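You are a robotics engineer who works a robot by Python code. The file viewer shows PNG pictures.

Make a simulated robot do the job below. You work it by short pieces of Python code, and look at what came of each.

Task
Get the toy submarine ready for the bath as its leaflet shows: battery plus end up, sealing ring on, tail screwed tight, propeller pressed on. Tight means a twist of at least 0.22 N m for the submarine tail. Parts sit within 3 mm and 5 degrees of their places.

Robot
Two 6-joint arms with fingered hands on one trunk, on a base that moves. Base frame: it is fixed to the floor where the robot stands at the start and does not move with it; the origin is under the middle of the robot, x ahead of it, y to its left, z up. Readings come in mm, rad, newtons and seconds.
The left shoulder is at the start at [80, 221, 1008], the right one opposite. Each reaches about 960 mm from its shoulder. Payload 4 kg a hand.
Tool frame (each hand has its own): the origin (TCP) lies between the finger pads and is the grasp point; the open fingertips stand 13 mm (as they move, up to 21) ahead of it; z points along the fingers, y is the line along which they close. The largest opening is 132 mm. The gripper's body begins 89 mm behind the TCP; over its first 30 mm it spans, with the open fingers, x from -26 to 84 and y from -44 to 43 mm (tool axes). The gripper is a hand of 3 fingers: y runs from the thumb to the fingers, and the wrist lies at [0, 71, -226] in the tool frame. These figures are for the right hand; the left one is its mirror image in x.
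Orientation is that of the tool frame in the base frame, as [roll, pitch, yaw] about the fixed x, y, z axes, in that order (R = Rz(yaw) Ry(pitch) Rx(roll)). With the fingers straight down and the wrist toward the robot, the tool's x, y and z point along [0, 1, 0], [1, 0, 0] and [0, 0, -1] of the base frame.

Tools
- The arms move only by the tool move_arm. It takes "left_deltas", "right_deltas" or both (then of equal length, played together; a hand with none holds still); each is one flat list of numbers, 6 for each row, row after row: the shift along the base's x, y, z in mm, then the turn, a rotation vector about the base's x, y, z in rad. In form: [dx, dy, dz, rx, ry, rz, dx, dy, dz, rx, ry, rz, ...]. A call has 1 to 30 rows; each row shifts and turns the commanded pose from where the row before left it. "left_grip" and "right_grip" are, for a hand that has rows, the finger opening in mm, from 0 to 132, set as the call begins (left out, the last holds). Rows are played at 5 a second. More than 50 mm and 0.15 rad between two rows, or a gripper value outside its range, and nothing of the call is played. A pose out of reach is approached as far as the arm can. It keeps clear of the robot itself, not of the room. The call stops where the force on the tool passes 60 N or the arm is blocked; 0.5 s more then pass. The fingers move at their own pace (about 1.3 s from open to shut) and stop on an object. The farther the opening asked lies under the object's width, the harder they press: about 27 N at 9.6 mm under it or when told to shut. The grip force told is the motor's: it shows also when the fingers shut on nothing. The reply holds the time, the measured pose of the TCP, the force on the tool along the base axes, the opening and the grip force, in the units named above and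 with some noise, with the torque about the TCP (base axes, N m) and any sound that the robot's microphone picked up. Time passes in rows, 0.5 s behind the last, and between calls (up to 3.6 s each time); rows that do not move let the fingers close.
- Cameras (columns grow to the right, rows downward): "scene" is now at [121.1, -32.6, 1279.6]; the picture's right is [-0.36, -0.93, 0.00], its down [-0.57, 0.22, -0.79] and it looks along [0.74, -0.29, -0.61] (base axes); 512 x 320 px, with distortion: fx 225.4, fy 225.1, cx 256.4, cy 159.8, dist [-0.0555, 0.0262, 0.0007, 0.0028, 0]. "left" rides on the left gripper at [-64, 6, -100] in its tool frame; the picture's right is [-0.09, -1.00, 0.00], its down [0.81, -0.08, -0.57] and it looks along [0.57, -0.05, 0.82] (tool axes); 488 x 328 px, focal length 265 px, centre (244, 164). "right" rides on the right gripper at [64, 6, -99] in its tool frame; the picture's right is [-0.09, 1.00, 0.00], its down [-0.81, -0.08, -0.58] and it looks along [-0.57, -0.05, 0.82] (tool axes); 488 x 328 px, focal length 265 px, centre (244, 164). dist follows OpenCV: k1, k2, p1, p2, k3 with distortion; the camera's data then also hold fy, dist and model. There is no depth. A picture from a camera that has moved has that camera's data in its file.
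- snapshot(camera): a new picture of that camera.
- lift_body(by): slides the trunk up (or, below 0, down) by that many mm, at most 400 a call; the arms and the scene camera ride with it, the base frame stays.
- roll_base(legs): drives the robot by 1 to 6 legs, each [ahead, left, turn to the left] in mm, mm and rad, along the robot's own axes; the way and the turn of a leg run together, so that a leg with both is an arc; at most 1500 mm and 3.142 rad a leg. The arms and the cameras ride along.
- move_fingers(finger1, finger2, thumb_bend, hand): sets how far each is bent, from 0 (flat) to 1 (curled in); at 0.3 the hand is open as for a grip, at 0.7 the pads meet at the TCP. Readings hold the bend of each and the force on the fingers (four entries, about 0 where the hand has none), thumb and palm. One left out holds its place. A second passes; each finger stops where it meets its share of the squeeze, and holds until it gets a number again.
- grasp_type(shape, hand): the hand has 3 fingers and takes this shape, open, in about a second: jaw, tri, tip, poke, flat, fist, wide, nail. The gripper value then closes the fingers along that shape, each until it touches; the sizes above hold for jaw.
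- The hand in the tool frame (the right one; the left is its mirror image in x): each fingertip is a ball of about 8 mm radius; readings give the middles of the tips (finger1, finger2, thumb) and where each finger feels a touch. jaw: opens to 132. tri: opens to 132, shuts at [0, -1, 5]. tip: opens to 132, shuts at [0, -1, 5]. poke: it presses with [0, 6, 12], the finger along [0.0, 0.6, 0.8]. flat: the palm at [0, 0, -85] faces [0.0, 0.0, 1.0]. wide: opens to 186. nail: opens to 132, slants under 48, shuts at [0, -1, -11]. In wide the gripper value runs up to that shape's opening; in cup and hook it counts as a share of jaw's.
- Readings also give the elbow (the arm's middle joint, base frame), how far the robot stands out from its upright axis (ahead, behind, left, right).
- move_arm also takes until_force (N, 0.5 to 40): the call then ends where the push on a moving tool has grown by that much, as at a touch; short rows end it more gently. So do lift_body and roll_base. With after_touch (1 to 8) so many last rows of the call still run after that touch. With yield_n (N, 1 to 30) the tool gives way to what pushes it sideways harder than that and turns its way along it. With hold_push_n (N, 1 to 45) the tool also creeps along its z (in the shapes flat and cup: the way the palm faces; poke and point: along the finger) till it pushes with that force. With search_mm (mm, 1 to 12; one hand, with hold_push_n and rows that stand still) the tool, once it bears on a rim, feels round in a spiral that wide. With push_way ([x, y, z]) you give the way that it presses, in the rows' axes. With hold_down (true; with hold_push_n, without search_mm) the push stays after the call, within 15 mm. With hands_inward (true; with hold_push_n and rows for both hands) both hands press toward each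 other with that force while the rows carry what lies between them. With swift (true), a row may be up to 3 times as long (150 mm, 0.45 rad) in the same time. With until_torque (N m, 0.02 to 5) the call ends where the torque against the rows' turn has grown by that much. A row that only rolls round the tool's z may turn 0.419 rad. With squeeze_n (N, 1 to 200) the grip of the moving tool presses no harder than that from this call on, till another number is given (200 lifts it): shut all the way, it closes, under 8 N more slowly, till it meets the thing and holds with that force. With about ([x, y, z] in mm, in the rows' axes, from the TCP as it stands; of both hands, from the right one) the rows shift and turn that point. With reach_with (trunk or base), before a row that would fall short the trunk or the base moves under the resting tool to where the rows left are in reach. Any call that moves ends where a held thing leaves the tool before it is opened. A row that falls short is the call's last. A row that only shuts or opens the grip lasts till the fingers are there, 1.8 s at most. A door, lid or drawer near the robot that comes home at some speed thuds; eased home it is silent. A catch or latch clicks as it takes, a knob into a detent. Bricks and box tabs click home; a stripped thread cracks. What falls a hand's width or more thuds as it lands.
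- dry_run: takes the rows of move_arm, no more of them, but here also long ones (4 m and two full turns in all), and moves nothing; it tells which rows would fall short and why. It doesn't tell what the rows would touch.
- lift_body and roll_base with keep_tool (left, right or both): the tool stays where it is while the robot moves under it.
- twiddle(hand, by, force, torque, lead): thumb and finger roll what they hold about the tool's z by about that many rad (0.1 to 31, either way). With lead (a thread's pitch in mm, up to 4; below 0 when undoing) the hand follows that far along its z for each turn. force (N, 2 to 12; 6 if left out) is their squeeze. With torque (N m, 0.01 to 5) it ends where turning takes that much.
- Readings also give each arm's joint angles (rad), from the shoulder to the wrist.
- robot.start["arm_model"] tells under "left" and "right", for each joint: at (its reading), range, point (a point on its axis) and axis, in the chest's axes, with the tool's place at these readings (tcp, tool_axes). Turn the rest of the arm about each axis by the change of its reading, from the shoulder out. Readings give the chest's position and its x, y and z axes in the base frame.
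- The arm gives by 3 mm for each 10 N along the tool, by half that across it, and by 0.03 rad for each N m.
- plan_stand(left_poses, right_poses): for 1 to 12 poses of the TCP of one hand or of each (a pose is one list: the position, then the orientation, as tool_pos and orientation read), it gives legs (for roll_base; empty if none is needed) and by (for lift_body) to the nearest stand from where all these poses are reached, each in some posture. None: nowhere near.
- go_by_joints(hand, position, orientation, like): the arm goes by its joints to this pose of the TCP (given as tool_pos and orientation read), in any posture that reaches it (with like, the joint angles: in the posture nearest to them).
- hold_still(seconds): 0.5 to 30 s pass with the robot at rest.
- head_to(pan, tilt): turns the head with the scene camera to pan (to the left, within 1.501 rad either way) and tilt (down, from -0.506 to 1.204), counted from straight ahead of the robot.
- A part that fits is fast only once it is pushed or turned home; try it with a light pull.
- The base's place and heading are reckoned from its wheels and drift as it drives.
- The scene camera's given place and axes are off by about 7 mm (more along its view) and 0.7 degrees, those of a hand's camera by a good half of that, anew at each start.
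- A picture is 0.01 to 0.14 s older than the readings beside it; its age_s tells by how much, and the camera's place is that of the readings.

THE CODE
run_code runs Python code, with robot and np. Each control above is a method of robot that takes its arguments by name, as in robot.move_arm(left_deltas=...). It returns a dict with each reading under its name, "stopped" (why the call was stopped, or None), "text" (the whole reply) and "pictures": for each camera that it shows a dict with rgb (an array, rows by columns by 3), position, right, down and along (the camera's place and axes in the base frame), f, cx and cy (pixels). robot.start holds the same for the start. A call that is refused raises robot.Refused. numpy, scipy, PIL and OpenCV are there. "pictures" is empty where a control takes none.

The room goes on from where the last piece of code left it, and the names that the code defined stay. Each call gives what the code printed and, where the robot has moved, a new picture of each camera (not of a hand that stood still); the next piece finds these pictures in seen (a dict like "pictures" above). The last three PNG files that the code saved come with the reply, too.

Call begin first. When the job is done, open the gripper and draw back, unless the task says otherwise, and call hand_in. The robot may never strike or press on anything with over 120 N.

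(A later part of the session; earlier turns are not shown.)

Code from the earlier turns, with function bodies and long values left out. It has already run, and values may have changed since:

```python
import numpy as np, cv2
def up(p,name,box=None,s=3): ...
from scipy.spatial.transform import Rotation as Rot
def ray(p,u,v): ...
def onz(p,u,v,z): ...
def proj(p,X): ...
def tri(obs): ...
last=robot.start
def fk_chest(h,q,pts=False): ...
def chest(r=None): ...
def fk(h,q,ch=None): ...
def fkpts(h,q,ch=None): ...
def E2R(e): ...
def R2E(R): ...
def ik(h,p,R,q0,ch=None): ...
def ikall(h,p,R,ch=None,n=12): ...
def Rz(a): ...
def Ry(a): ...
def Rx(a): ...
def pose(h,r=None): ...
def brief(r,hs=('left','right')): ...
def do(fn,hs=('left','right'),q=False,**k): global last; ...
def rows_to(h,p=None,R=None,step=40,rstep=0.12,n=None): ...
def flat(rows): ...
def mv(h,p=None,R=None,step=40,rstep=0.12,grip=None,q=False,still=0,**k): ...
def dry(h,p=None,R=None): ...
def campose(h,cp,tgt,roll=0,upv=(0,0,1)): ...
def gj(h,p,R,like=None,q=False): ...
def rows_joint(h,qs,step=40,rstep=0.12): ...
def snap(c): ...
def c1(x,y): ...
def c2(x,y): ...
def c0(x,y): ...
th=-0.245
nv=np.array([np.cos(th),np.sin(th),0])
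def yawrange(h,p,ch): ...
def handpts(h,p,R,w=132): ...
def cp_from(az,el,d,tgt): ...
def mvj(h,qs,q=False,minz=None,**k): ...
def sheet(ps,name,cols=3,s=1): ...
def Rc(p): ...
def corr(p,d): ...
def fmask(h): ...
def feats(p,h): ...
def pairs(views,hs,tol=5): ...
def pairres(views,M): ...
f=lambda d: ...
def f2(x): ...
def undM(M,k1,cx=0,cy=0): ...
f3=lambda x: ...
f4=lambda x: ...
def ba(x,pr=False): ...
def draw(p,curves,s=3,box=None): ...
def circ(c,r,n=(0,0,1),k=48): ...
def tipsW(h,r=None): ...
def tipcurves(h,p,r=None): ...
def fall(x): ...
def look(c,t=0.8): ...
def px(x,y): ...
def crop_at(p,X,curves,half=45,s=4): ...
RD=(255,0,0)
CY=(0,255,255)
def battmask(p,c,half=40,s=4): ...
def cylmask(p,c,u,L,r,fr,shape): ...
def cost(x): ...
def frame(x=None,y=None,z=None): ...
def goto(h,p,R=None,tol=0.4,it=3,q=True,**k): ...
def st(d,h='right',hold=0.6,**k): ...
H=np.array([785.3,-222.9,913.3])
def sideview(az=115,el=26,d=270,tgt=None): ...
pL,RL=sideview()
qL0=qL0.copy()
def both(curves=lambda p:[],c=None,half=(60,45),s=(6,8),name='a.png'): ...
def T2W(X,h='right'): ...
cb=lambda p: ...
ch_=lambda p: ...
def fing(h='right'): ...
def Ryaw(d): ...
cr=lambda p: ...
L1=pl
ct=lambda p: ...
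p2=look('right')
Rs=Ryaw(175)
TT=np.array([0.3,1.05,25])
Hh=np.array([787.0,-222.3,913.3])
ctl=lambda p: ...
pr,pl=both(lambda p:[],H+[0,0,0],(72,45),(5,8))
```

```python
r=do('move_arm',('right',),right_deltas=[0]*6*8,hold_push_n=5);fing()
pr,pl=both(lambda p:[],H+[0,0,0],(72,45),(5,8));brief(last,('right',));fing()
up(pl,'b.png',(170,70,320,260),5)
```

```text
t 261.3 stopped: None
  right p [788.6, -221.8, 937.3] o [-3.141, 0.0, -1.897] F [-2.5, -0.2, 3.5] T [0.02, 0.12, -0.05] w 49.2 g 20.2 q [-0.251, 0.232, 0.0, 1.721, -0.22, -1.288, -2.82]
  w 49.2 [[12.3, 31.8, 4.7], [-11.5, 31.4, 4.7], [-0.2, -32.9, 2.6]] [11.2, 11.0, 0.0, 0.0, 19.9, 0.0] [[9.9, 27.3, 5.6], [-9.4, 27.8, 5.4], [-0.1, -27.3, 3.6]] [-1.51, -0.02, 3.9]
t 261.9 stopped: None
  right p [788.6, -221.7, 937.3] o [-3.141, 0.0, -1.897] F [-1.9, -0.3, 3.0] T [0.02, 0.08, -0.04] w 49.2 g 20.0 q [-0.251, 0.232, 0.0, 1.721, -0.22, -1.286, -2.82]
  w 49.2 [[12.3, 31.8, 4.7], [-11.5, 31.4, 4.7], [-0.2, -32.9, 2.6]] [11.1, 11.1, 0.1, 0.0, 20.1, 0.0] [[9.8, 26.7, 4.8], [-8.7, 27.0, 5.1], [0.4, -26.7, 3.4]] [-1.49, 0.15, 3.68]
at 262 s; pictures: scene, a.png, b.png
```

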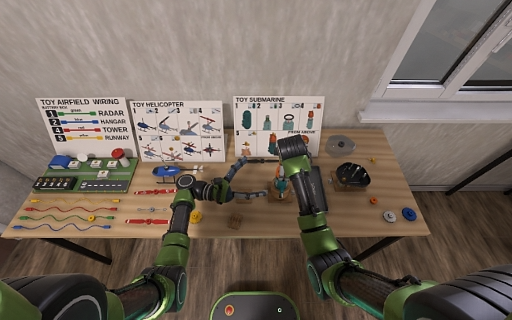

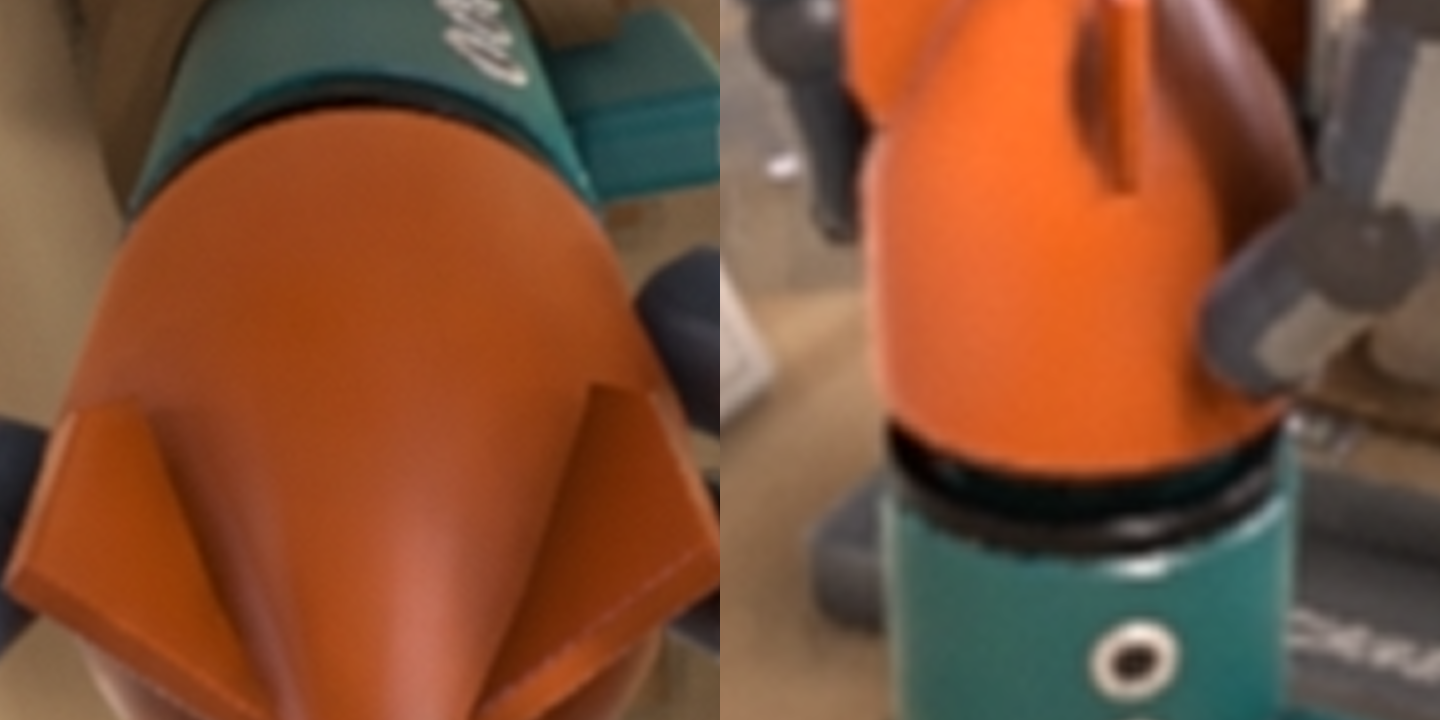

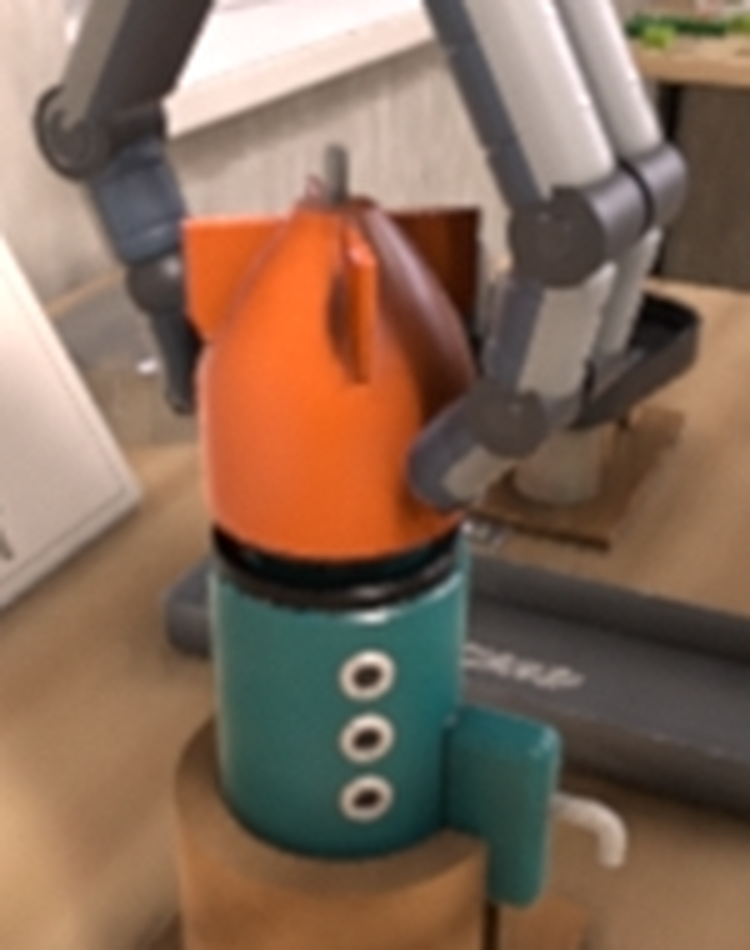

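```python
st([-1.3,0,0]);fing()
print(robot.dry_run(right_deltas=[0,0,0,0,0,-0.15]*12)['text'])
def turn(a,n,**k):
    r=do('move_arm',('right',),True,right_deltas=[0,0,0,0,0,-a/n]*n,**k)
    yaw=np.degrees((np.arctan2(*pose('right')[1][[1,0],1])-th)%(2*np.pi))
    print('yaw %.1f'%yaw,r['right_tool_pos'],'F',r['right_wrist_force'],'T',r['right_ft_torque'],'g',r['right_finger_force'],r['right_width'],[l for l in r['text'].split('\n') if l.split(':')[0] not in r]);return r
for i in range(3):
    r=turn(0.4,5,hold_push_n=5,until_torque=0.15)
    if r['stopped']: break
pr,pl=both(lambda p:[],H+[0,0,0],(72,45),(5,8));brief(last,('right',));fing()
```

```text
[-1.3  0.   0.   0.   0.   0. ] [788.7, -221.8, 937.3] [788.6, -222.1, 937.2] [-3.14, 0.0, -1.897] [-2.0, 0.4, 5.3]
  w 49.2 [[12.3, 31.8, 4.7], [-11.5, 31.4, 4.7], [-0.2, -32.9, 2.6]] [11.3, 11.2, 0.1, 0.0, 19.9, 0.0] [[9.5, 26.9, 4.7], [-8.6, 27.5, 5.5], [-0.7, -27.3, 3.1]] [-1.47, 0.58, 5.05]
right hand would fall short: row 11, 12 (row 11: joint 5 at its end (1 is at the shoulder); short by 2.0 mm and 0.105 rad; the last pose is in reach with the trunk moved by 100.0 mm; with reach_with the robot looks for a place from which the rows are in reach)
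right fingertips at the last pose, as now bent (base frame): [[794.0, -189.0, 930.0], [814.0, -201.0, 930.0], [769.0, -250.0, 932.0]]
yaw 152.5 [787.6, -222.8, 936.9] F [-1.7, -0.4, 5.8] T [0.05, 0.03, 0.04] g 19.9 49.2 []
yaw 129.5 [787.7, -222.7, 936.7] F [-1.7, 0.7, 5.9] T [0.04, 0.01, 0.03] g 19.9 49.5 []
yaw 106.3 [787.7, -222.6, 936.5] F [-2.1, -0.9, 4.0] T [-0.01, 0.03, 0.04] g 19.7 49.5 []
t 267.9 stopped: None
  right p [787.8, -222.6, 936.5] o [-3.138, 0.001, -3.1] F [-2.1, -1.9, 4.7] T [-0.03, 0.0, 0.07] w 49.5 g 19.8 q [-0.344, 0.407, 0.0, 1.464, -0.731, -1.833, -1.724]
  w 49.5 [[12.3, 31.8, 4.7], [-11.5, 30.9, 4.8], [-0.2, -32.9, 2.6]] [11.4, 10.2, 0.0, 0.1, 21.3, 0.0] [[9.7, 26.0, 5.6], [-9.1, 26.3, 4.3], [0.2, -27.6, 3.2]] [-1.44, -0.27, 4.91]
at 268 s; pictures: scene, right, a.png
```

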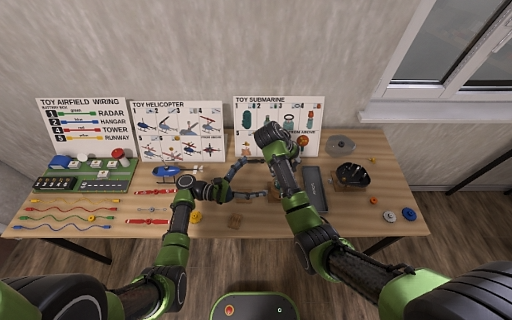

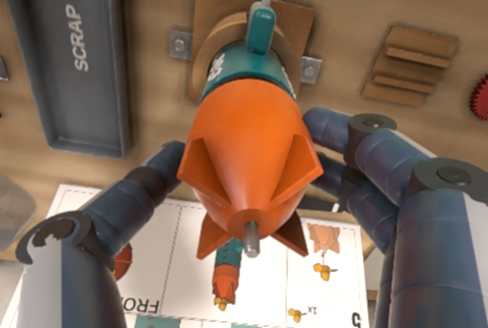

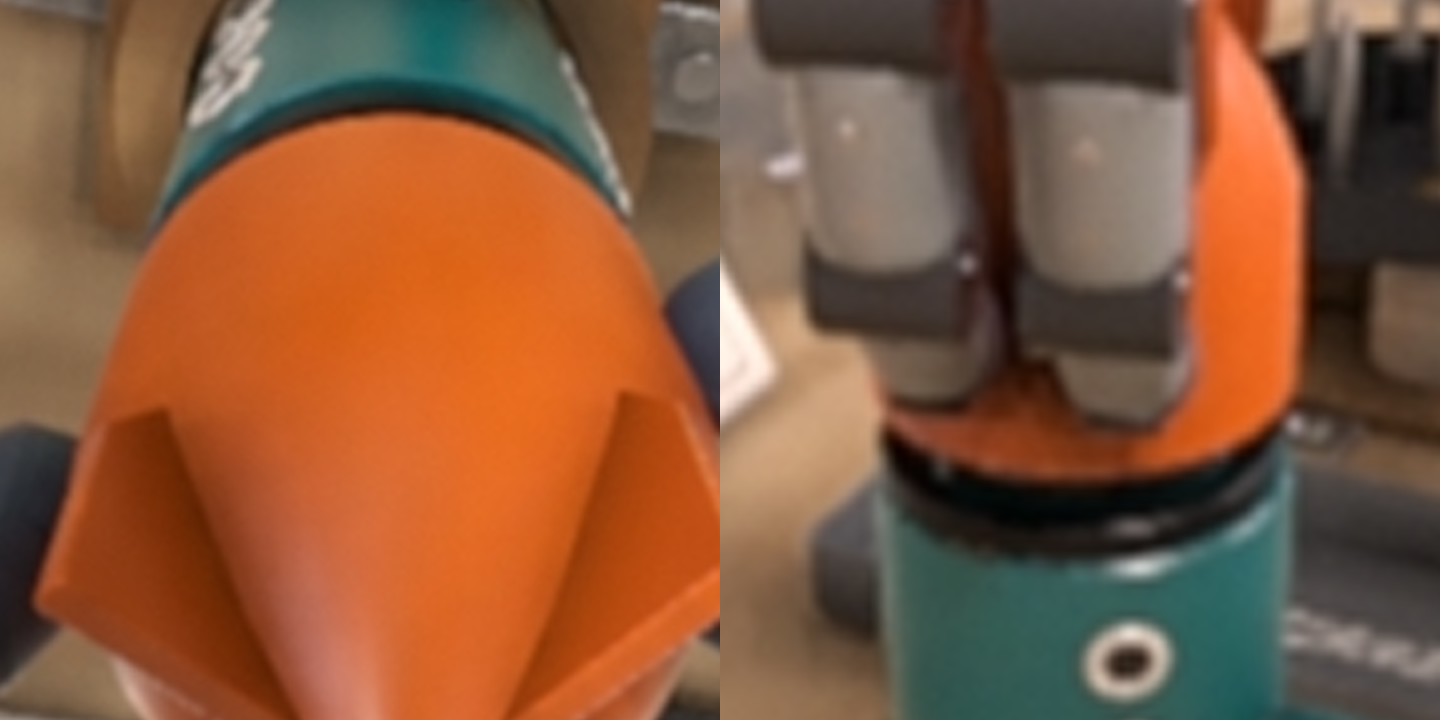

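```python
st([-1.8,-0.3,0]);fing()
r=turn(0.32,4,hold_push_n=4,until_torque=0.15)
st([0,0,1.0]);fing()
r=do('move_arm',('right',),right_deltas=[0]*6*2,right_grip=74)
pr,pl=both(lambda p:[],H+[0,0,0],(72,45),(5,8));fing()
```

```text
[-1.8 -0.3  0.   0.   0.   0. ] [786.0, -222.6, 936.7] [785.5, -222.6, 936.7] [-3.138, 0.001, -3.1] [0.0, -0.5, 2.9]
  w 49.5 [[12.3, 31.8, 4.7], [-11.5, 30.9, 4.8], [-0.2, -32.9, 2.6]] [11.1, 10.8, 0.0, 0.0, 21.1, 0.0] [[9.3, 27.3, 5.6], [-8.4, 27.1, 4.6], [-0.4, -27.2, 2.9]] [-0.16, -0.12, 2.99]
yaw 88.2 [786.1, -222.9, 936.9] F [-0.3, -2.3, 3.9] T [-0.02, 0.02, 0.07] g 20.7 49.5 []
[0. 0. 1. 0. 0. 0.] [786.1, -222.9, 936.9] [785.9, -223.3, 936.9] [-3.137, 0.002, 2.866] [-0.1, 0.0, 2.8]
  w 49.5 [[12.3, 31.8, 4.7], [-11.5, 32.2, 5.7], [-0.2, -32.9, 2.6]] [11.1, 10.7, 0.0, 0.1, 20.9, 0.0] [[9.9, 26.7, 4.7], [-9.5, 27.1, 3.9], [0.3, -27.6, 3.2]] [0.0, 0.14, 2.09]
t 272.7 stopped: None
  right p [786.7, -222.7, 936.0] o [-3.137, 0.002, 2.866] F [0.1, 0.9, 0.5] T [-0.02, -0.01, 0.03] w 72.7 g 0.0 q [-0.335, 0.459, 0.0, 1.379, -0.73, -2.005, -1.466]
  w 72.7 [[11.5, 43.6, 5.3], [-11.8, 45.0, 6.0], [-0.2, -46.2, 3.8]] [0.0, 0.0, 0.1, 0.0, 0.0, 0.1] None [-0.14, 0.04, 0.05]
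at 273 s; pictures: scene, right, a.png
```

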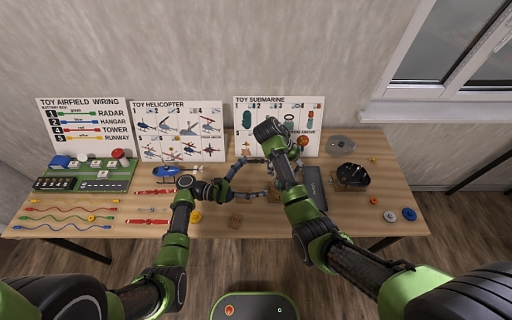

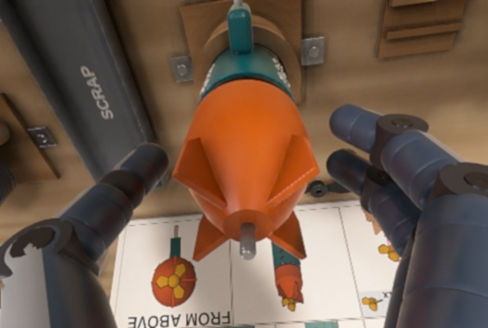

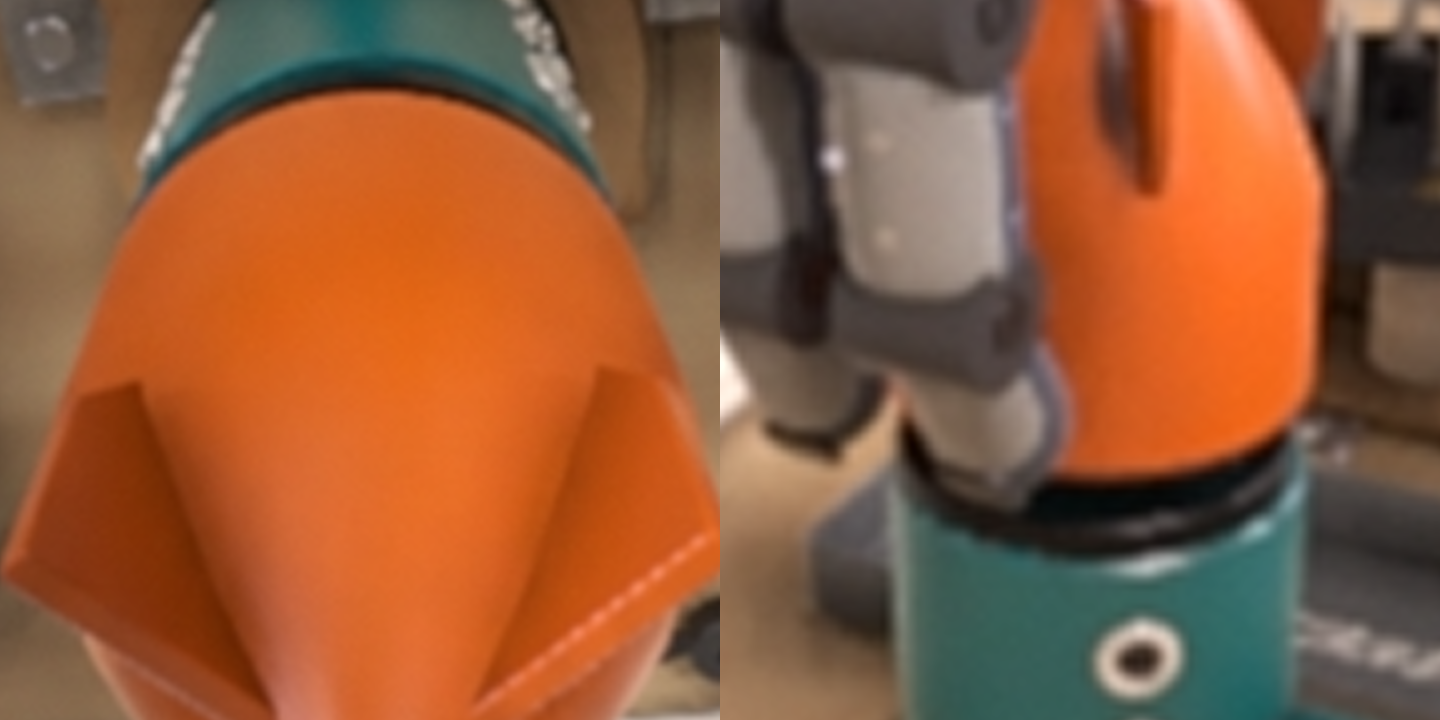

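```python
r=do('move_arm',('right',),True,right_deltas=[0,0,0,0,0,np.radians(90)/8]*8,right_grip=78)
r=do('lift_body',by=60,keep_tool='both')
pr,pl=both(lambda p:[],H+[0,0,0],(72,45),(5,8));fing()
def pinpx(p):
    im=p['rgb'].astype(float)[195:275,220:285];m=(im[...,2]>0.6*im[...,0])&(im[...,0]>50)
    n,l,s_,c=cv2.connectedComponentsWithStats(m.astype(np.uint8));return s_,c+[220,195]
up(pr,'b.png',(120,50,380,280),4)
```

```text
t 277.5 stopped: None
  left p [757.5, -90.6, 993.4] o [0.524, 1.402, -0.848] F [0.2, 0.0, -0.1] T [-0.04, -0.01, -0.01] w 132.0 g 0.0 q [0.045, 0.204, 0.0, 0.997, 1.513, -1.874, -0.531]
  right p [785.8, -221.9, 933.1] o [-3.14, -0.007, -1.85] F [-0.4, 0.2, 0.1] T [-0.01, 0.01, -0.01] w 77.7 g 0.2 q [-0.246, 0.192, 0.0, 1.593, -0.202, -1.114, -2.838]
  w 77.7 [[11.4, 46.5, 5.0], [-11.7, 47.1, 6.2], [0.1, -48.1, 3.9]] [0.0, 0.1, 0.0, 0.0, 0.1, 0.0] None [-0.19, 0.01, 0.11]
at 278 s; pictures: scene, right, a.png, b.png
```

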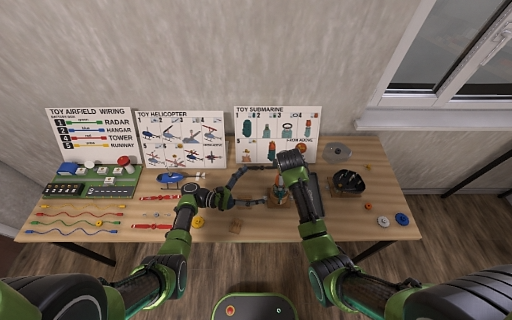

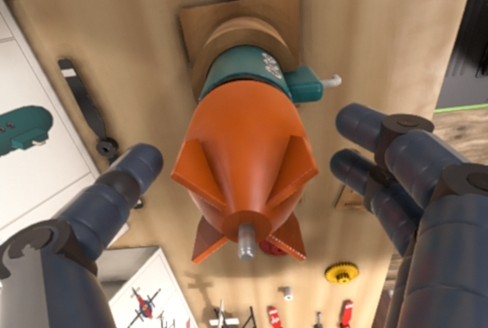

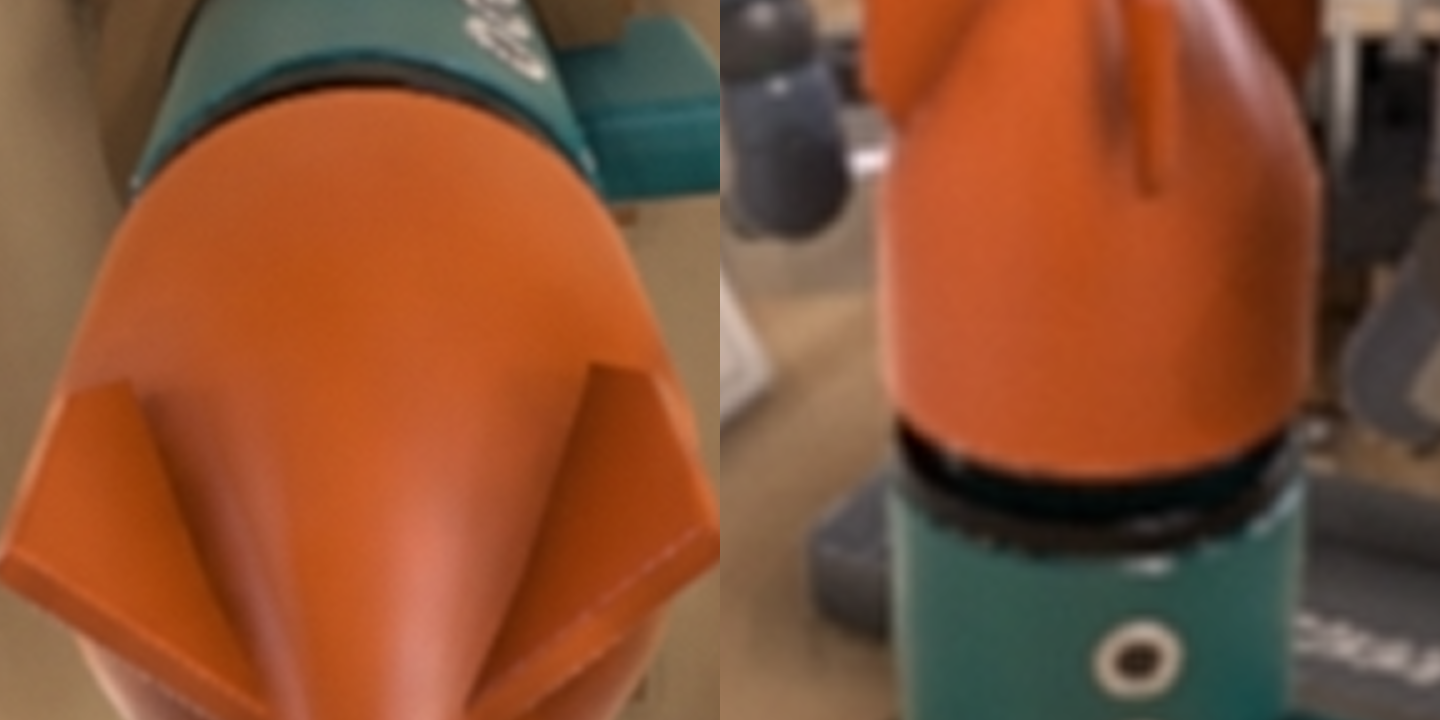

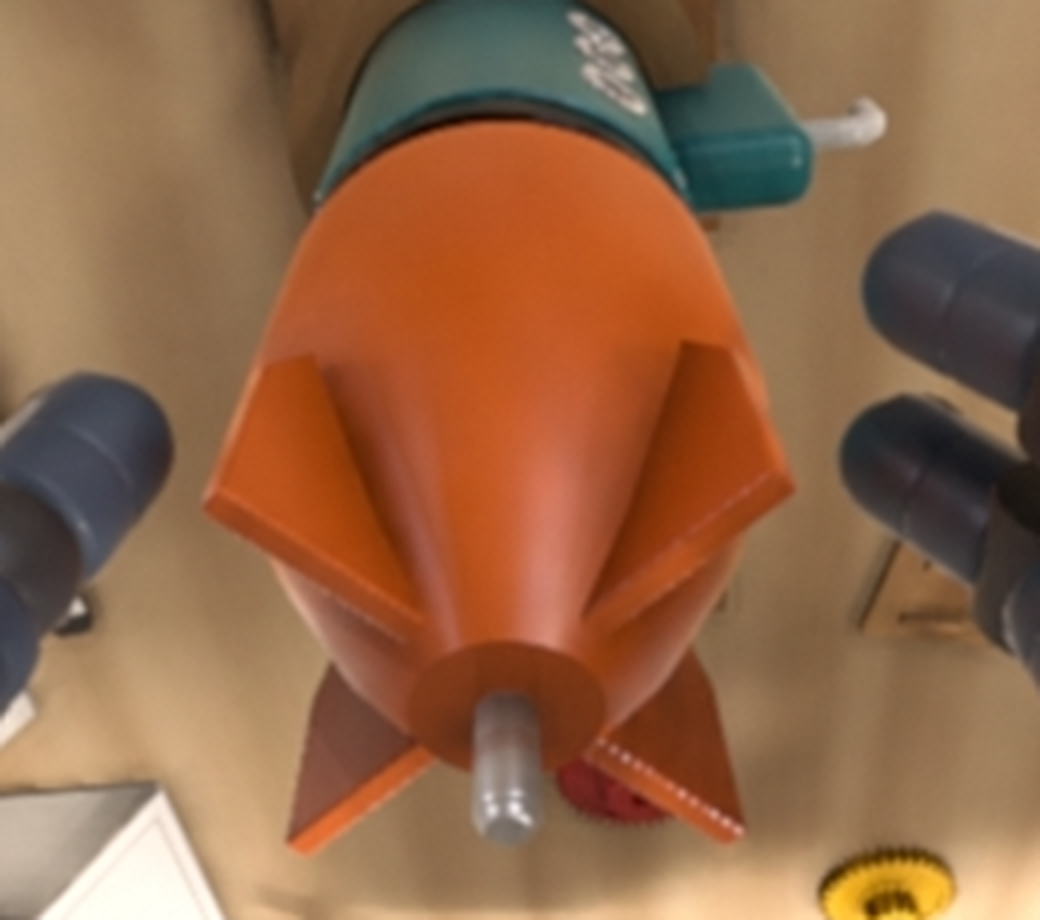

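```python
def gap(pl):
    # orange lower edge row and teal upper edge row in the side view, over the middle columns
    im=pl['rgb'].astype(float);u=int(proj(pl,H)[0])+2
    col=im[150:215,u-5:u+6].mean(1);o=col[:,0]-col[:,2];t=col[:,1]-col[:,0]
    top=np.median(o[10:20]);i=np.where(o>top/2)[0].max();e=i+(o[i]-top/2)/(o[i]-o[i+1])
    ref=np.median(t[48:54]);j=np.where((t<ref/2)&(np.arange(len(t))<50))[0].max();f=j+(ref/2-t[j])/(t[j+1]-t[j])
    return round(e+150,1),round(f+150,1),round(f-e,1)
print(gap(pl))
def stroke(lim=0.15,deg=90,sq=20,push=4,parts=3):
    r=do('move_arm',('right',),True,right_deltas=[0]*6*3,right_grip=0,squeeze_n=sq);print('closed',r['right_tool_pos'],r['right_mean force'],r['right_ft_torque'],r['right_finger forces'])
    y0=pose('right')[1]
    for i in range(parts):
        r=turn(np.radians(deg)/parts,6,hold_push_n=push,until_torque=lim)
        if r['stopped']: break
    a=Rot.from_matrix(y0@pose('right')[1].T).as_rotvec()[2]
    return r,a
def back(a):
    do('move_arm',('right',),True,right_deltas=[0]*6*2,right_grip=76)
    n=max(1,int(np.ceil(a/0.2)));do('move_arm',('right',),True,right_deltas=[0,0,0,0,0,a/n]*n)
    p=look('left',0.5);print('back',last['right_tool_pos'],last['right_orientation'],'gap',gap(p));return p
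st(nv*1.2)
r,a=stroke()
if not r['stopped']: pl=back(np.radians(90))
```

```text
(np.float64(180.9), np.float64(191.0), np.float64(10.1))
[ 1.164 -0.291  0.     0.     0.     0.   ] [786.8, -223.2, 935.5] [786.9, -223.2, 935.6] [-3.14, -0.007, -1.85] [0.5, 0.4, 0.5]
closed [786.4, -223.7, 935.0] [-0.01, 0.04, -0.01] [0.02, 0.01, 0.01] [9.5, 9.5, 0.0, 0.0, 18.4, 0.1]
yaw 148.2 [787.8, -223.4, 934.1] F [-1.5, -0.4, 3.4] T [0.05, 0.1, 0.03] g 19.9 49.1 []
yaw 118.2 [787.5, -223.6, 933.9] F [-2.4, 0.5, 3.0] T [0.06, 0.06, 0.02] g 20.0 49.1 []
yaw 88.6 [787.6, -223.2, 933.6] F [-0.9, -0.6, 4.2] T [-0.03, 0.02, 0.05] g 19.7 49.1 []
back [785.8, -223.3, 930.8] [-3.135, -0.002, -1.851] gap (np.float64(182.7), np.float64(192.3), np.float64(9.6))
at 292 s; pictures: scene, right
```

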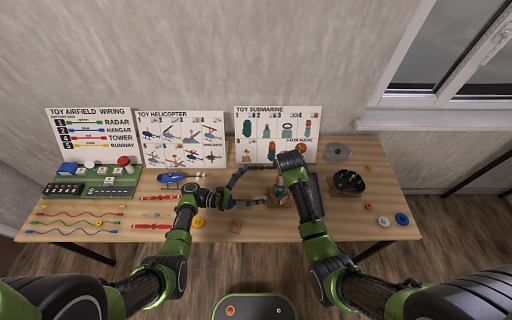

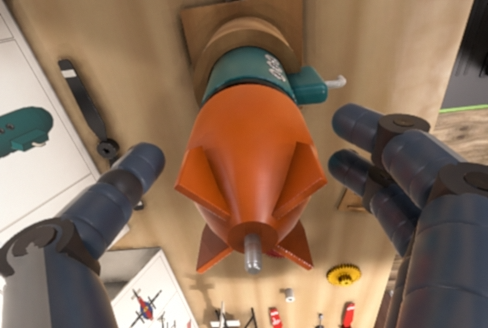

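```python
nst=2
for k in range(4):
    zt=936.0-0.7*nst
    st([0,0,float(np.clip(zt-last['right_tool_pos'][2],-1,3.5))],hold=0)
    r,a=stroke();nst+=1
    if r['stopped']: print('stopped after',a);break
    pl=back(np.radians(90))
pr,pl=both(lambda p:[],H+[0,0,0],(72,45),(5,8));fing()
```

```text
[0.  0.  3.5 0.  0.  0. ] [787.0, -224.1, 933.8] [787.0, -224.1, 933.8] [-3.135, -0.002, -1.851] [-0.7, -0.5, 0.3]
closed [786.7, -223.1, 934.9] [-0.13, 0.02, -0.03] [-0.02, 0.03, -0.02] [10.7, 10.2, 0.1, 0.1, 20.3, 0.0]
yaw 148.1 [787.6, -222.3, 933.2] F [-0.6, -1.2, 4.0] T [0.01, 0.07, 0.02] g 20.1 48.5 []
yaw 118.0 [787.5, -222.5, 933.0] F [-2.3, 0.1, 3.5] T [0.04, -0.01, 0.03] g 20.3 48.5 []
yaw 88.1 [787.4, -222.1, 932.8] F [-1.9, -0.1, 3.4] T [0.02, 0.01, 0.05] g 20.1 48.5 []
back [787.5, -224.4, 930.8] [-3.133, -0.003, -1.849] gap (np.float64(183.2), np.float64(191.6), np.float64(8.4))
[0.  0.  3.1 0.  0.  0. ] [787.4, -223.6, 932.6] [787.4, -223.6, 932.6] [-3.135, -0.004, -1.85] [0.0, -0.6, 0.0]
closed [787.4, -223.6, 932.3] [-0.04, 0.21, 0.14] [0.01, 0.0, -0.01] [9.2, 9.5, 0.1, 0.0, 18.7, 0.0]
yaw 148.3 [786.9, -223.5, 931.8] F [-1.3, -0.2, 3.7] T [0.06, 0.05, 0.03] g 20.1 48.6 []
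yaw 118.2 [786.8, -223.2, 931.6] F [-2.5, -1.2, 3.0] T [-0.02, 0.0, 0.04] g 19.2 48.6 []
yaw 88.4 [786.3, -222.5, 931.5] F [-2.5, -0.7, 3.7] T [0.01, 0.02, 0.04] g 19.6 48.6 []
back [786.8, -223.5, 931.1] [3.14, 0.002, -1.853] gap (np.float64(184.2), np.float64(192.4), np.float64(8.2))
[0.  0.  2.1 0.  0.  0. ] [787.3, -223.5, 931.7] [787.3, -223.5, 931.7] [3.139, 0.002, -1.853] [-0.5, 0.0, 0.2]
closed [787.3, -223.7, 931.5] [-0.08, 0.0, 0.11] [0.03, -0.01, 0.02] [9.5, 9.7, 0.0, 0.0, 18.5, 0.0]
yaw 148.3 [788.6, -223.0, 930.5] F [-2.2, 0.5, 2.8] T [0.12, 0.14, 0.07] g 19.8 49.4 []
yaw 118.2 [789.0, -223.0, 930.5] F [-1.2, 0.1, 2.9] T [0.03, 0.03, 0.07] g 19.8 49.1 []
yaw 88.4 [788.8, -223.2, 930.2] F [-1.6, 1.9, 3.4] T [0.02, 0.04, 0.04] g 20.0 49.1 []
back [787.5, -223.4, 927.1] [3.141, -0.005, -1.852] gap (np.float64(184.4), np.float64(191.5), np.float64(7.1))
[0.  0.  3.5 0.  0.  0. ] [788.8, -225.0, 930.9] [788.8, -225.0, 930.9] [3.139, -0.005, -1.852] [-0.5, -0.6, -0.1]
closed [788.0, -224.0, 930.7] [-0.06, 0.04, 0.12] [0.01, 0.05, 0.0] [9.5, 10.5, 0.0, 0.0, 19.4, 0.0]
yaw 148.2 [788.8, -223.2, 929.7] F [-1.7, 0.8, 2.5] T [0.04, 0.04, 0.0] g 19.7 48.3 []
yaw 118.3 [789.2, -223.4, 929.4] F [-2.4, 2.0, 2.8] T [0.06, 0.07, 0.04] g 19.7 48.6 []
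yaw 88.0 [787.6, -224.3, 927.2] F [-0.9, -0.4, 3.5] T [-0.05, 0.04, 0.03] g 20.4 48.6 []
back [787.9, -223.6, 926.4] [-3.139, -0.005, -1.85] gap (np.float64(183.9), np.float64(190.1), np.float64(6.2))
  w 74.1 [[12.3, 45.2, 4.4], [-11.8, 46.4, 5.4], [0.5, -47.4, 4.6]] [0.1, 0.0, 0.1, 0.1, 0.0, 0.0] None [-0.2, 0.15, 0.02]
at 342 s; pictures: scene, right, a.png
```

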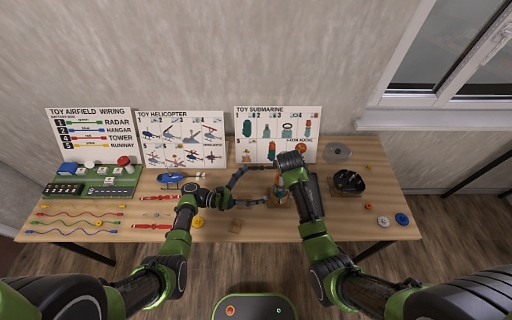

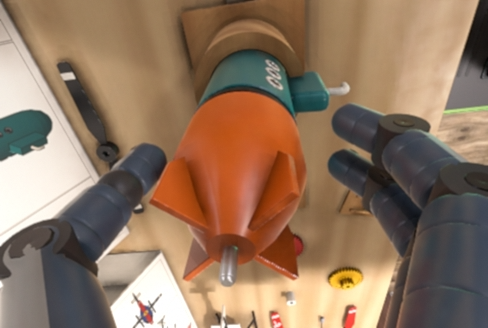

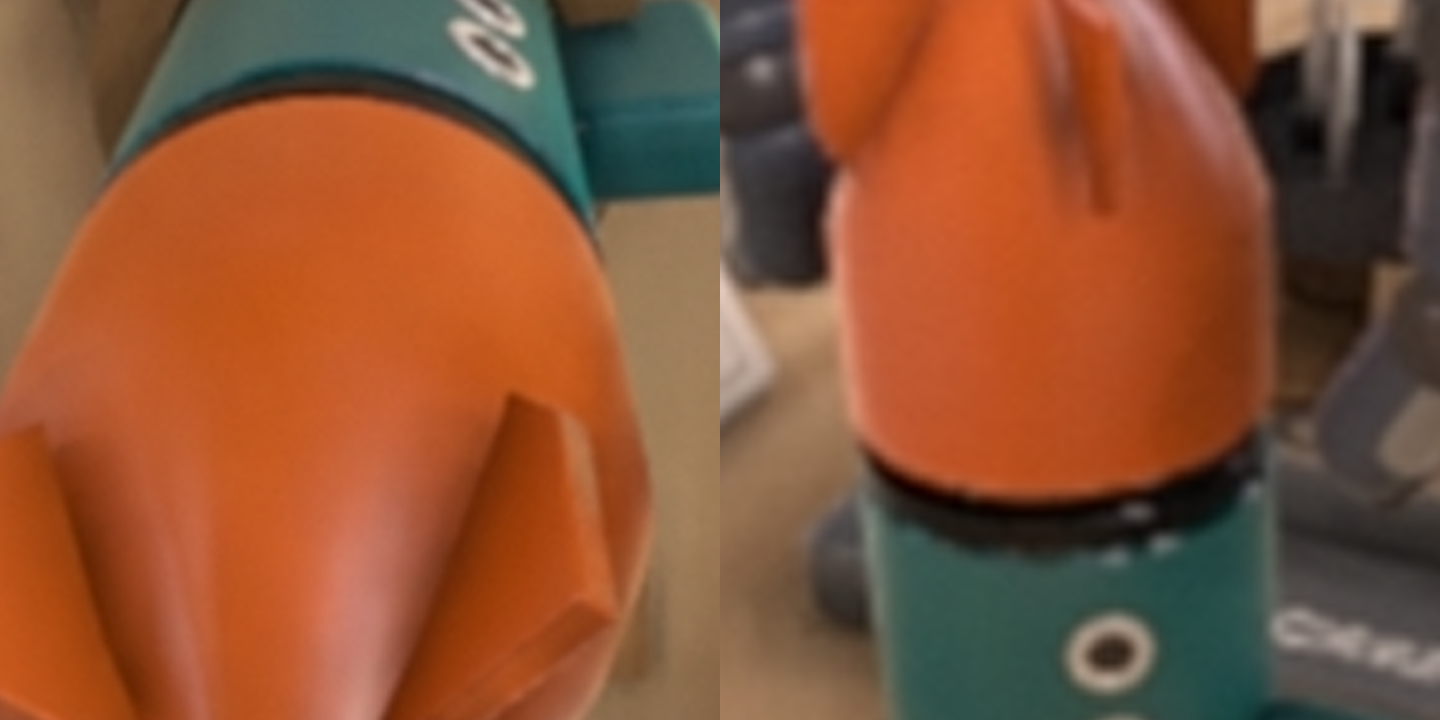

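```python
st([0.5,0,5.0])
r=do('move_arm',('right',),True,right_deltas=[0]*6*3,right_grip=0,squeeze_n=20);print('closed',r['right_tool_pos'],r['right_mean force'],r['right_ft_torque'],r['right_finger forces']);fing()
st([-2.0,0.5,0]);fing()
pr,pl=both(lambda p:[],H+[0,0,0],(72,45),(5,8));fing();print(gap(pl))
sheet([cv2.resize(x['rgb'][70:310,160:330],None,fx=4,fy=4,interpolation=cv2.INTER_CUBIC) for x in (L1,pl)],'b.png',2)
```

```text
[0.5 0.  5.  0.  0.  0. ] [787.6, -223.0, 931.0] [787.8, -223.0, 931.1] [-3.139, -0.005, -1.85] [-0.1, 0.2, -0.2]
closed [788.8, -222.3, 931.2] [-0.17, 0.02, -0.01] [0.02, 0.05, 0.02] [9.3, 10.2, 0.0, 0.0, 19.0, 0.1]
  w 49.1 [[12.4, 31.8, 4.8], [-12.1, 34.4, 4.5], [0.1, -32.2, 2.6]] [9.3, 10.2, 0.0, 0.0, 19.0, 0.1] [[9.4, 27.0, 5.1], [-9.9, 29.4, 4.5], [-1.3, -25.3, 3.3]] [-0.17, 0.02, -0.01]
[-2.   0.5  0.   0.   0.   0. ] [787.0, -223.3, 931.4] [786.9, -223.3, 931.4] [-3.135, -0.004, -1.851] [0.1, 0.1, 0.6]
  w 49.1 [[12.4, 31.8, 4.8], [-12.1, 34.4, 4.5], [0.1, -32.2, 2.6]] [9.3, 10.1, 0.0, 0.1, 19.3, 0.0] [[8.7, 26.2, 5.2], [-9.3, 29.6, 5.5], [-0.7, -26.1, 3.1]] [0.15, 0.17, -0.06]
  w 49.1 [[12.4, 31.8, 4.8], [-12.1, 34.4, 4.5], [0.1, -32.2, 2.6]] [9.3, 10.0, 0.0, 0.0, 19.3, 0.1] [[9.0, 26.8, 4.8], [-10.7, 29.0, 5.7], [-1.0, -26.0, 3.5]] [0.15, 0.11, -0.08]
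(np.float64(186.4), np.float64(194.0), np.float64(7.6))
at 347 s; pictures: scene, right, a.png, b.png
```

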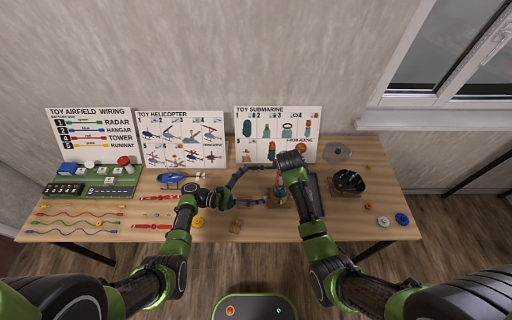

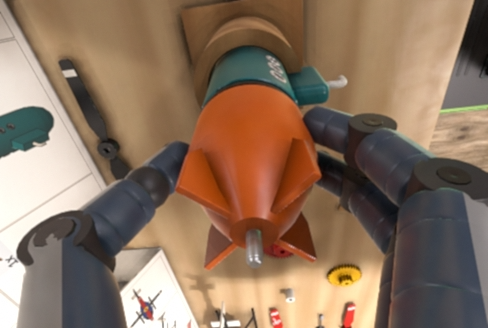

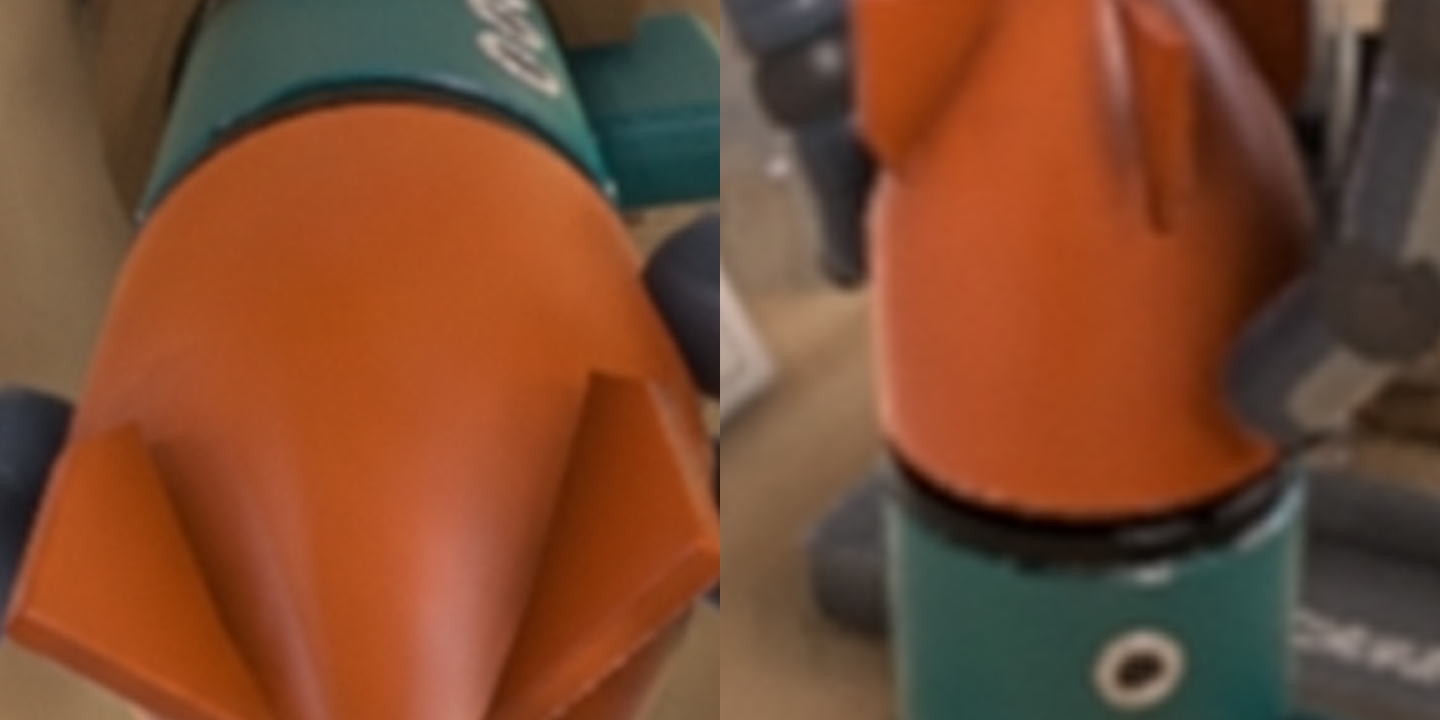

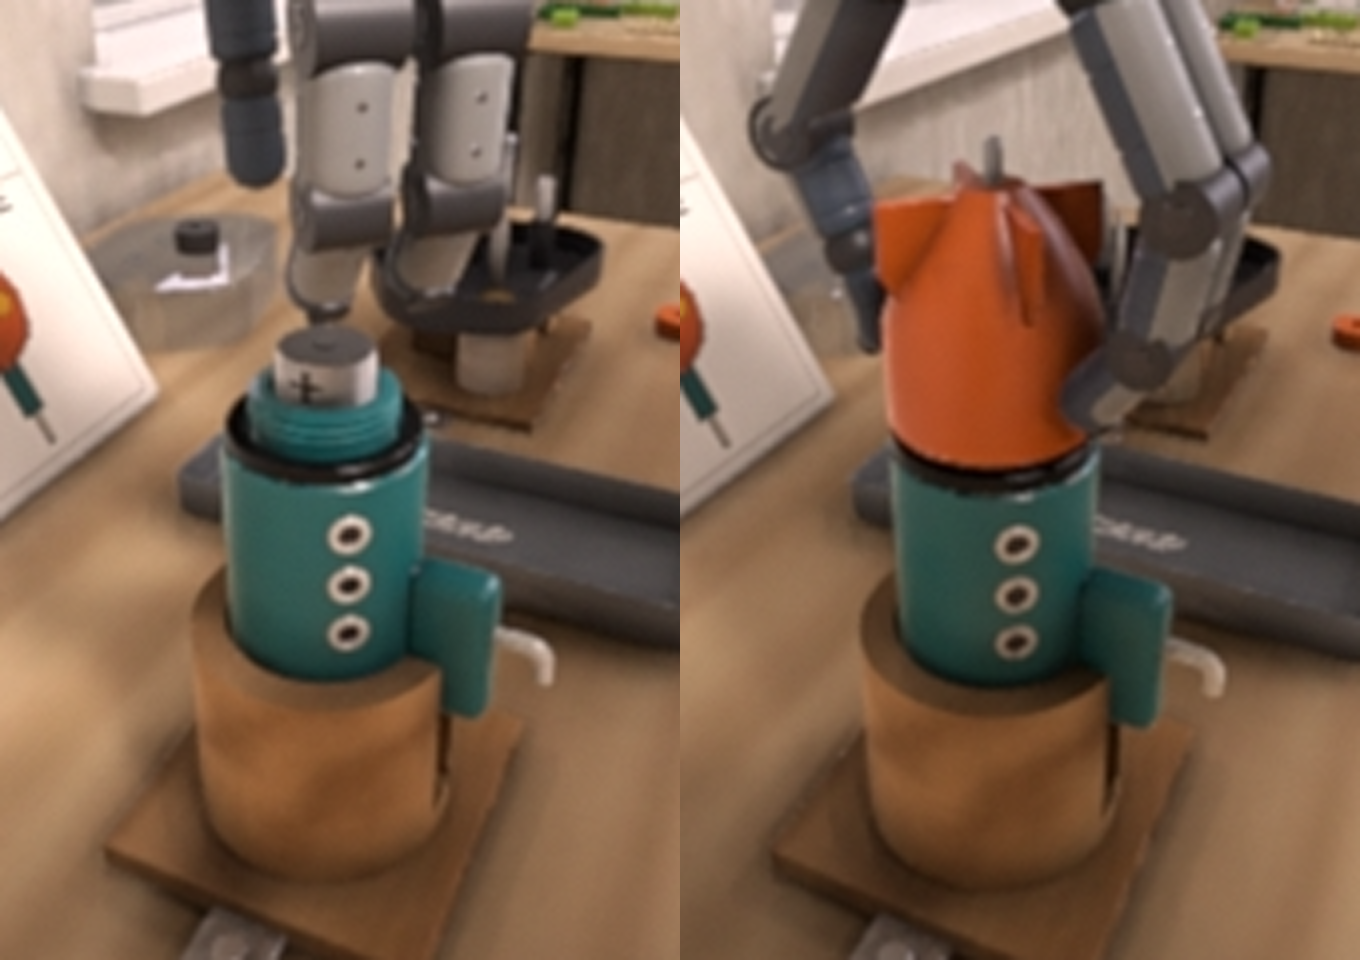

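```python
for k in range(4):
    r,a=stroke();nst+=1
    if r['stopped']: print('stopped after',a);break
    pl=back(np.radians(90))
    d=np.array([786.5,-223.0,931.0])-last['right_tool_pos'];d[:2]*=0.5
    st(d,hold=0)
pr,pl=both(lambda p:[],H+[0,0,0],(72,45),(5,8));fing();brief(last,('right',))
```

```text
closed [786.8, -223.3, 931.3] [0.19, -0.12, 0.01] [0.0, -0.01, 0.0] [9.3, 10.1, 0.0, 0.1, 19.4, 0.2]
yaw 148.2 [785.6, -222.7, 930.7] F [-0.2, -1.5, 3.8] T [-0.09, -0.05, 0.06] g 20.3 49.1 []
yaw 118.3 [785.8, -223.2, 930.4] F [-0.5, -1.0, 4.0] T [-0.09, 0.0, 0.06] g 19.7 48.9 []
yaw 88.1 [786.5, -222.7, 928.6] F [-0.7, -0.4, 3.5] T [-0.17, 0.09, 0.06] g 20.0 48.9 []
back [785.7, -221.6, 927.4] [3.141, -0.006, -1.853] gap (np.float64(186.0), np.float64(191.9), np.float64(5.9))
[ 0.4 -0.7  3.6  0.   0.   0. ] [786.7, -223.9, 931.3] [786.7, -223.9, 931.3] [3.141, -0.006, -1.853] [0.1, -0.2, 0.4]
closed [786.5, -223.7, 931.2] [0.03, 0.03, -0.05] [0.0, -0.01, 0.0] [9.1, 9.1, 0.1, 0.0, 18.2, 0.1]
yaw 148.0 [786.8, -223.8, 929.6] F [-1.7, -0.8, 5.2] T [0.05, 0.09, 0.06] g 19.6 48.9 []
yaw 118.2 [786.3, -223.9, 929.4] F [-1.0, -0.8, 3.3] T [-0.01, 0.04, 0.04] g 20.3 48.9 []
yaw 88.2 [786.3, -223.8, 929.1] F [-1.9, 0.7, 3.6] T [0.03, -0.02, 0.0] g 20.1 48.9 []
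back [787.5, -223.6, 926.9] [3.14, 0.001, -1.851] gap (np.float64(187.2), np.float64(193.6), np.float64(6.3))
[-0.5  0.3  4.1  0.   0.   0. ] [785.8, -223.3, 930.9] [785.8, -223.3, 930.9] [3.14, 0.001, -1.851] [0.2, 0.3, 0.9]
closed [785.6, -223.2, 929.9] [0.03, 0.15, -0.13] [-0.02, 0.03, -0.01] [9.8, 11.1, 0.0, 0.0, 20.5, 0.0]
yaw 148.2 [786.7, -223.2, 930.5] F [-1.9, -0.3, 3.1] T [0.06, 0.08, 0.07] g 19.4 48.9 []
yaw 118.0 [786.9, -222.9, 930.0] F [-1.4, 1.3, 3.9] T [0.1, 0.06, 0.05] g 20.0 49.0 []
yaw 88.1 [785.8, -222.5, 928.0] F [-0.7, 0.3, 2.9] T [0.05, 0.01, 0.03] g 20.2 48.8 []
back [784.2, -222.6, 925.5] [3.138, -0.003, -1.85] gap (np.float64(188.3), np.float64(193.8), np.float64(5.5))
[ 1.15 -0.2   5.5   0.    0.    0.  ] [785.8, -222.3, 930.3] [785.8, -222.3, 930.3] [3.138, -0.003, -1.85] [-0.5, 0.4, 0.1]
closed [785.8, -222.3, 930.0] [0.08, -0.17, 0.1] [-0.01, 0.03, -0.03] [9.2, 10.1, 0.1, 0.0, 19.4, 0.1]
yaw 148.1 [786.8, -222.4, 930.8] F [0.2, -0.5, 2.6] T [0.01, 0.04, 0.02] g 19.8 48.5 []
yaw 118.5 [786.4, -222.5, 930.5] F [-2.7, -0.6, 2.2] T [-0.01, 0.01, 0.03] g 19.9 48.5 []
yaw 88.1 [788.2, -223.5, 930.4] F [-1.8, 0.2, 3.6] T [-0.07, 0.0, 0.04] g 19.8 48.5 []
back [787.0, -223.6, 928.4] [-3.137, 0.001, -1.853] gap (np.float64(187.8), np.float64(191.6), np.float64(3.8))
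[-0.25  0.3   2.6   0.    0.    0.  ] [786.4, -222.2, 931.6] [786.4, -222.2, 931.6] [-3.137, 0.001, -1.853] [0.7, -0.5, 0.2]
  w 76.2 [[11.1, 45.6, 4.6], [-12.4, 46.2, 4.9], [-0.2, -47.3, 4.3]] [0.0, 0.0, 0.0, 0.0, 0.0, 0.0] None [0.08, -0.21, 0.51]
t 398.1 stopped: None
  right p [786.5, -221.9, 931.3] o [-3.137, 0.001, -1.853] F [0.4, -0.5, 0.7] T [0.02, 0.01, 0.0] w 76.2 g 0.1 q [-0.244, 0.192, 0.0, 1.581, -0.202, -1.096, -2.833]
at 398 s; pictures: scene, right, a.png
```

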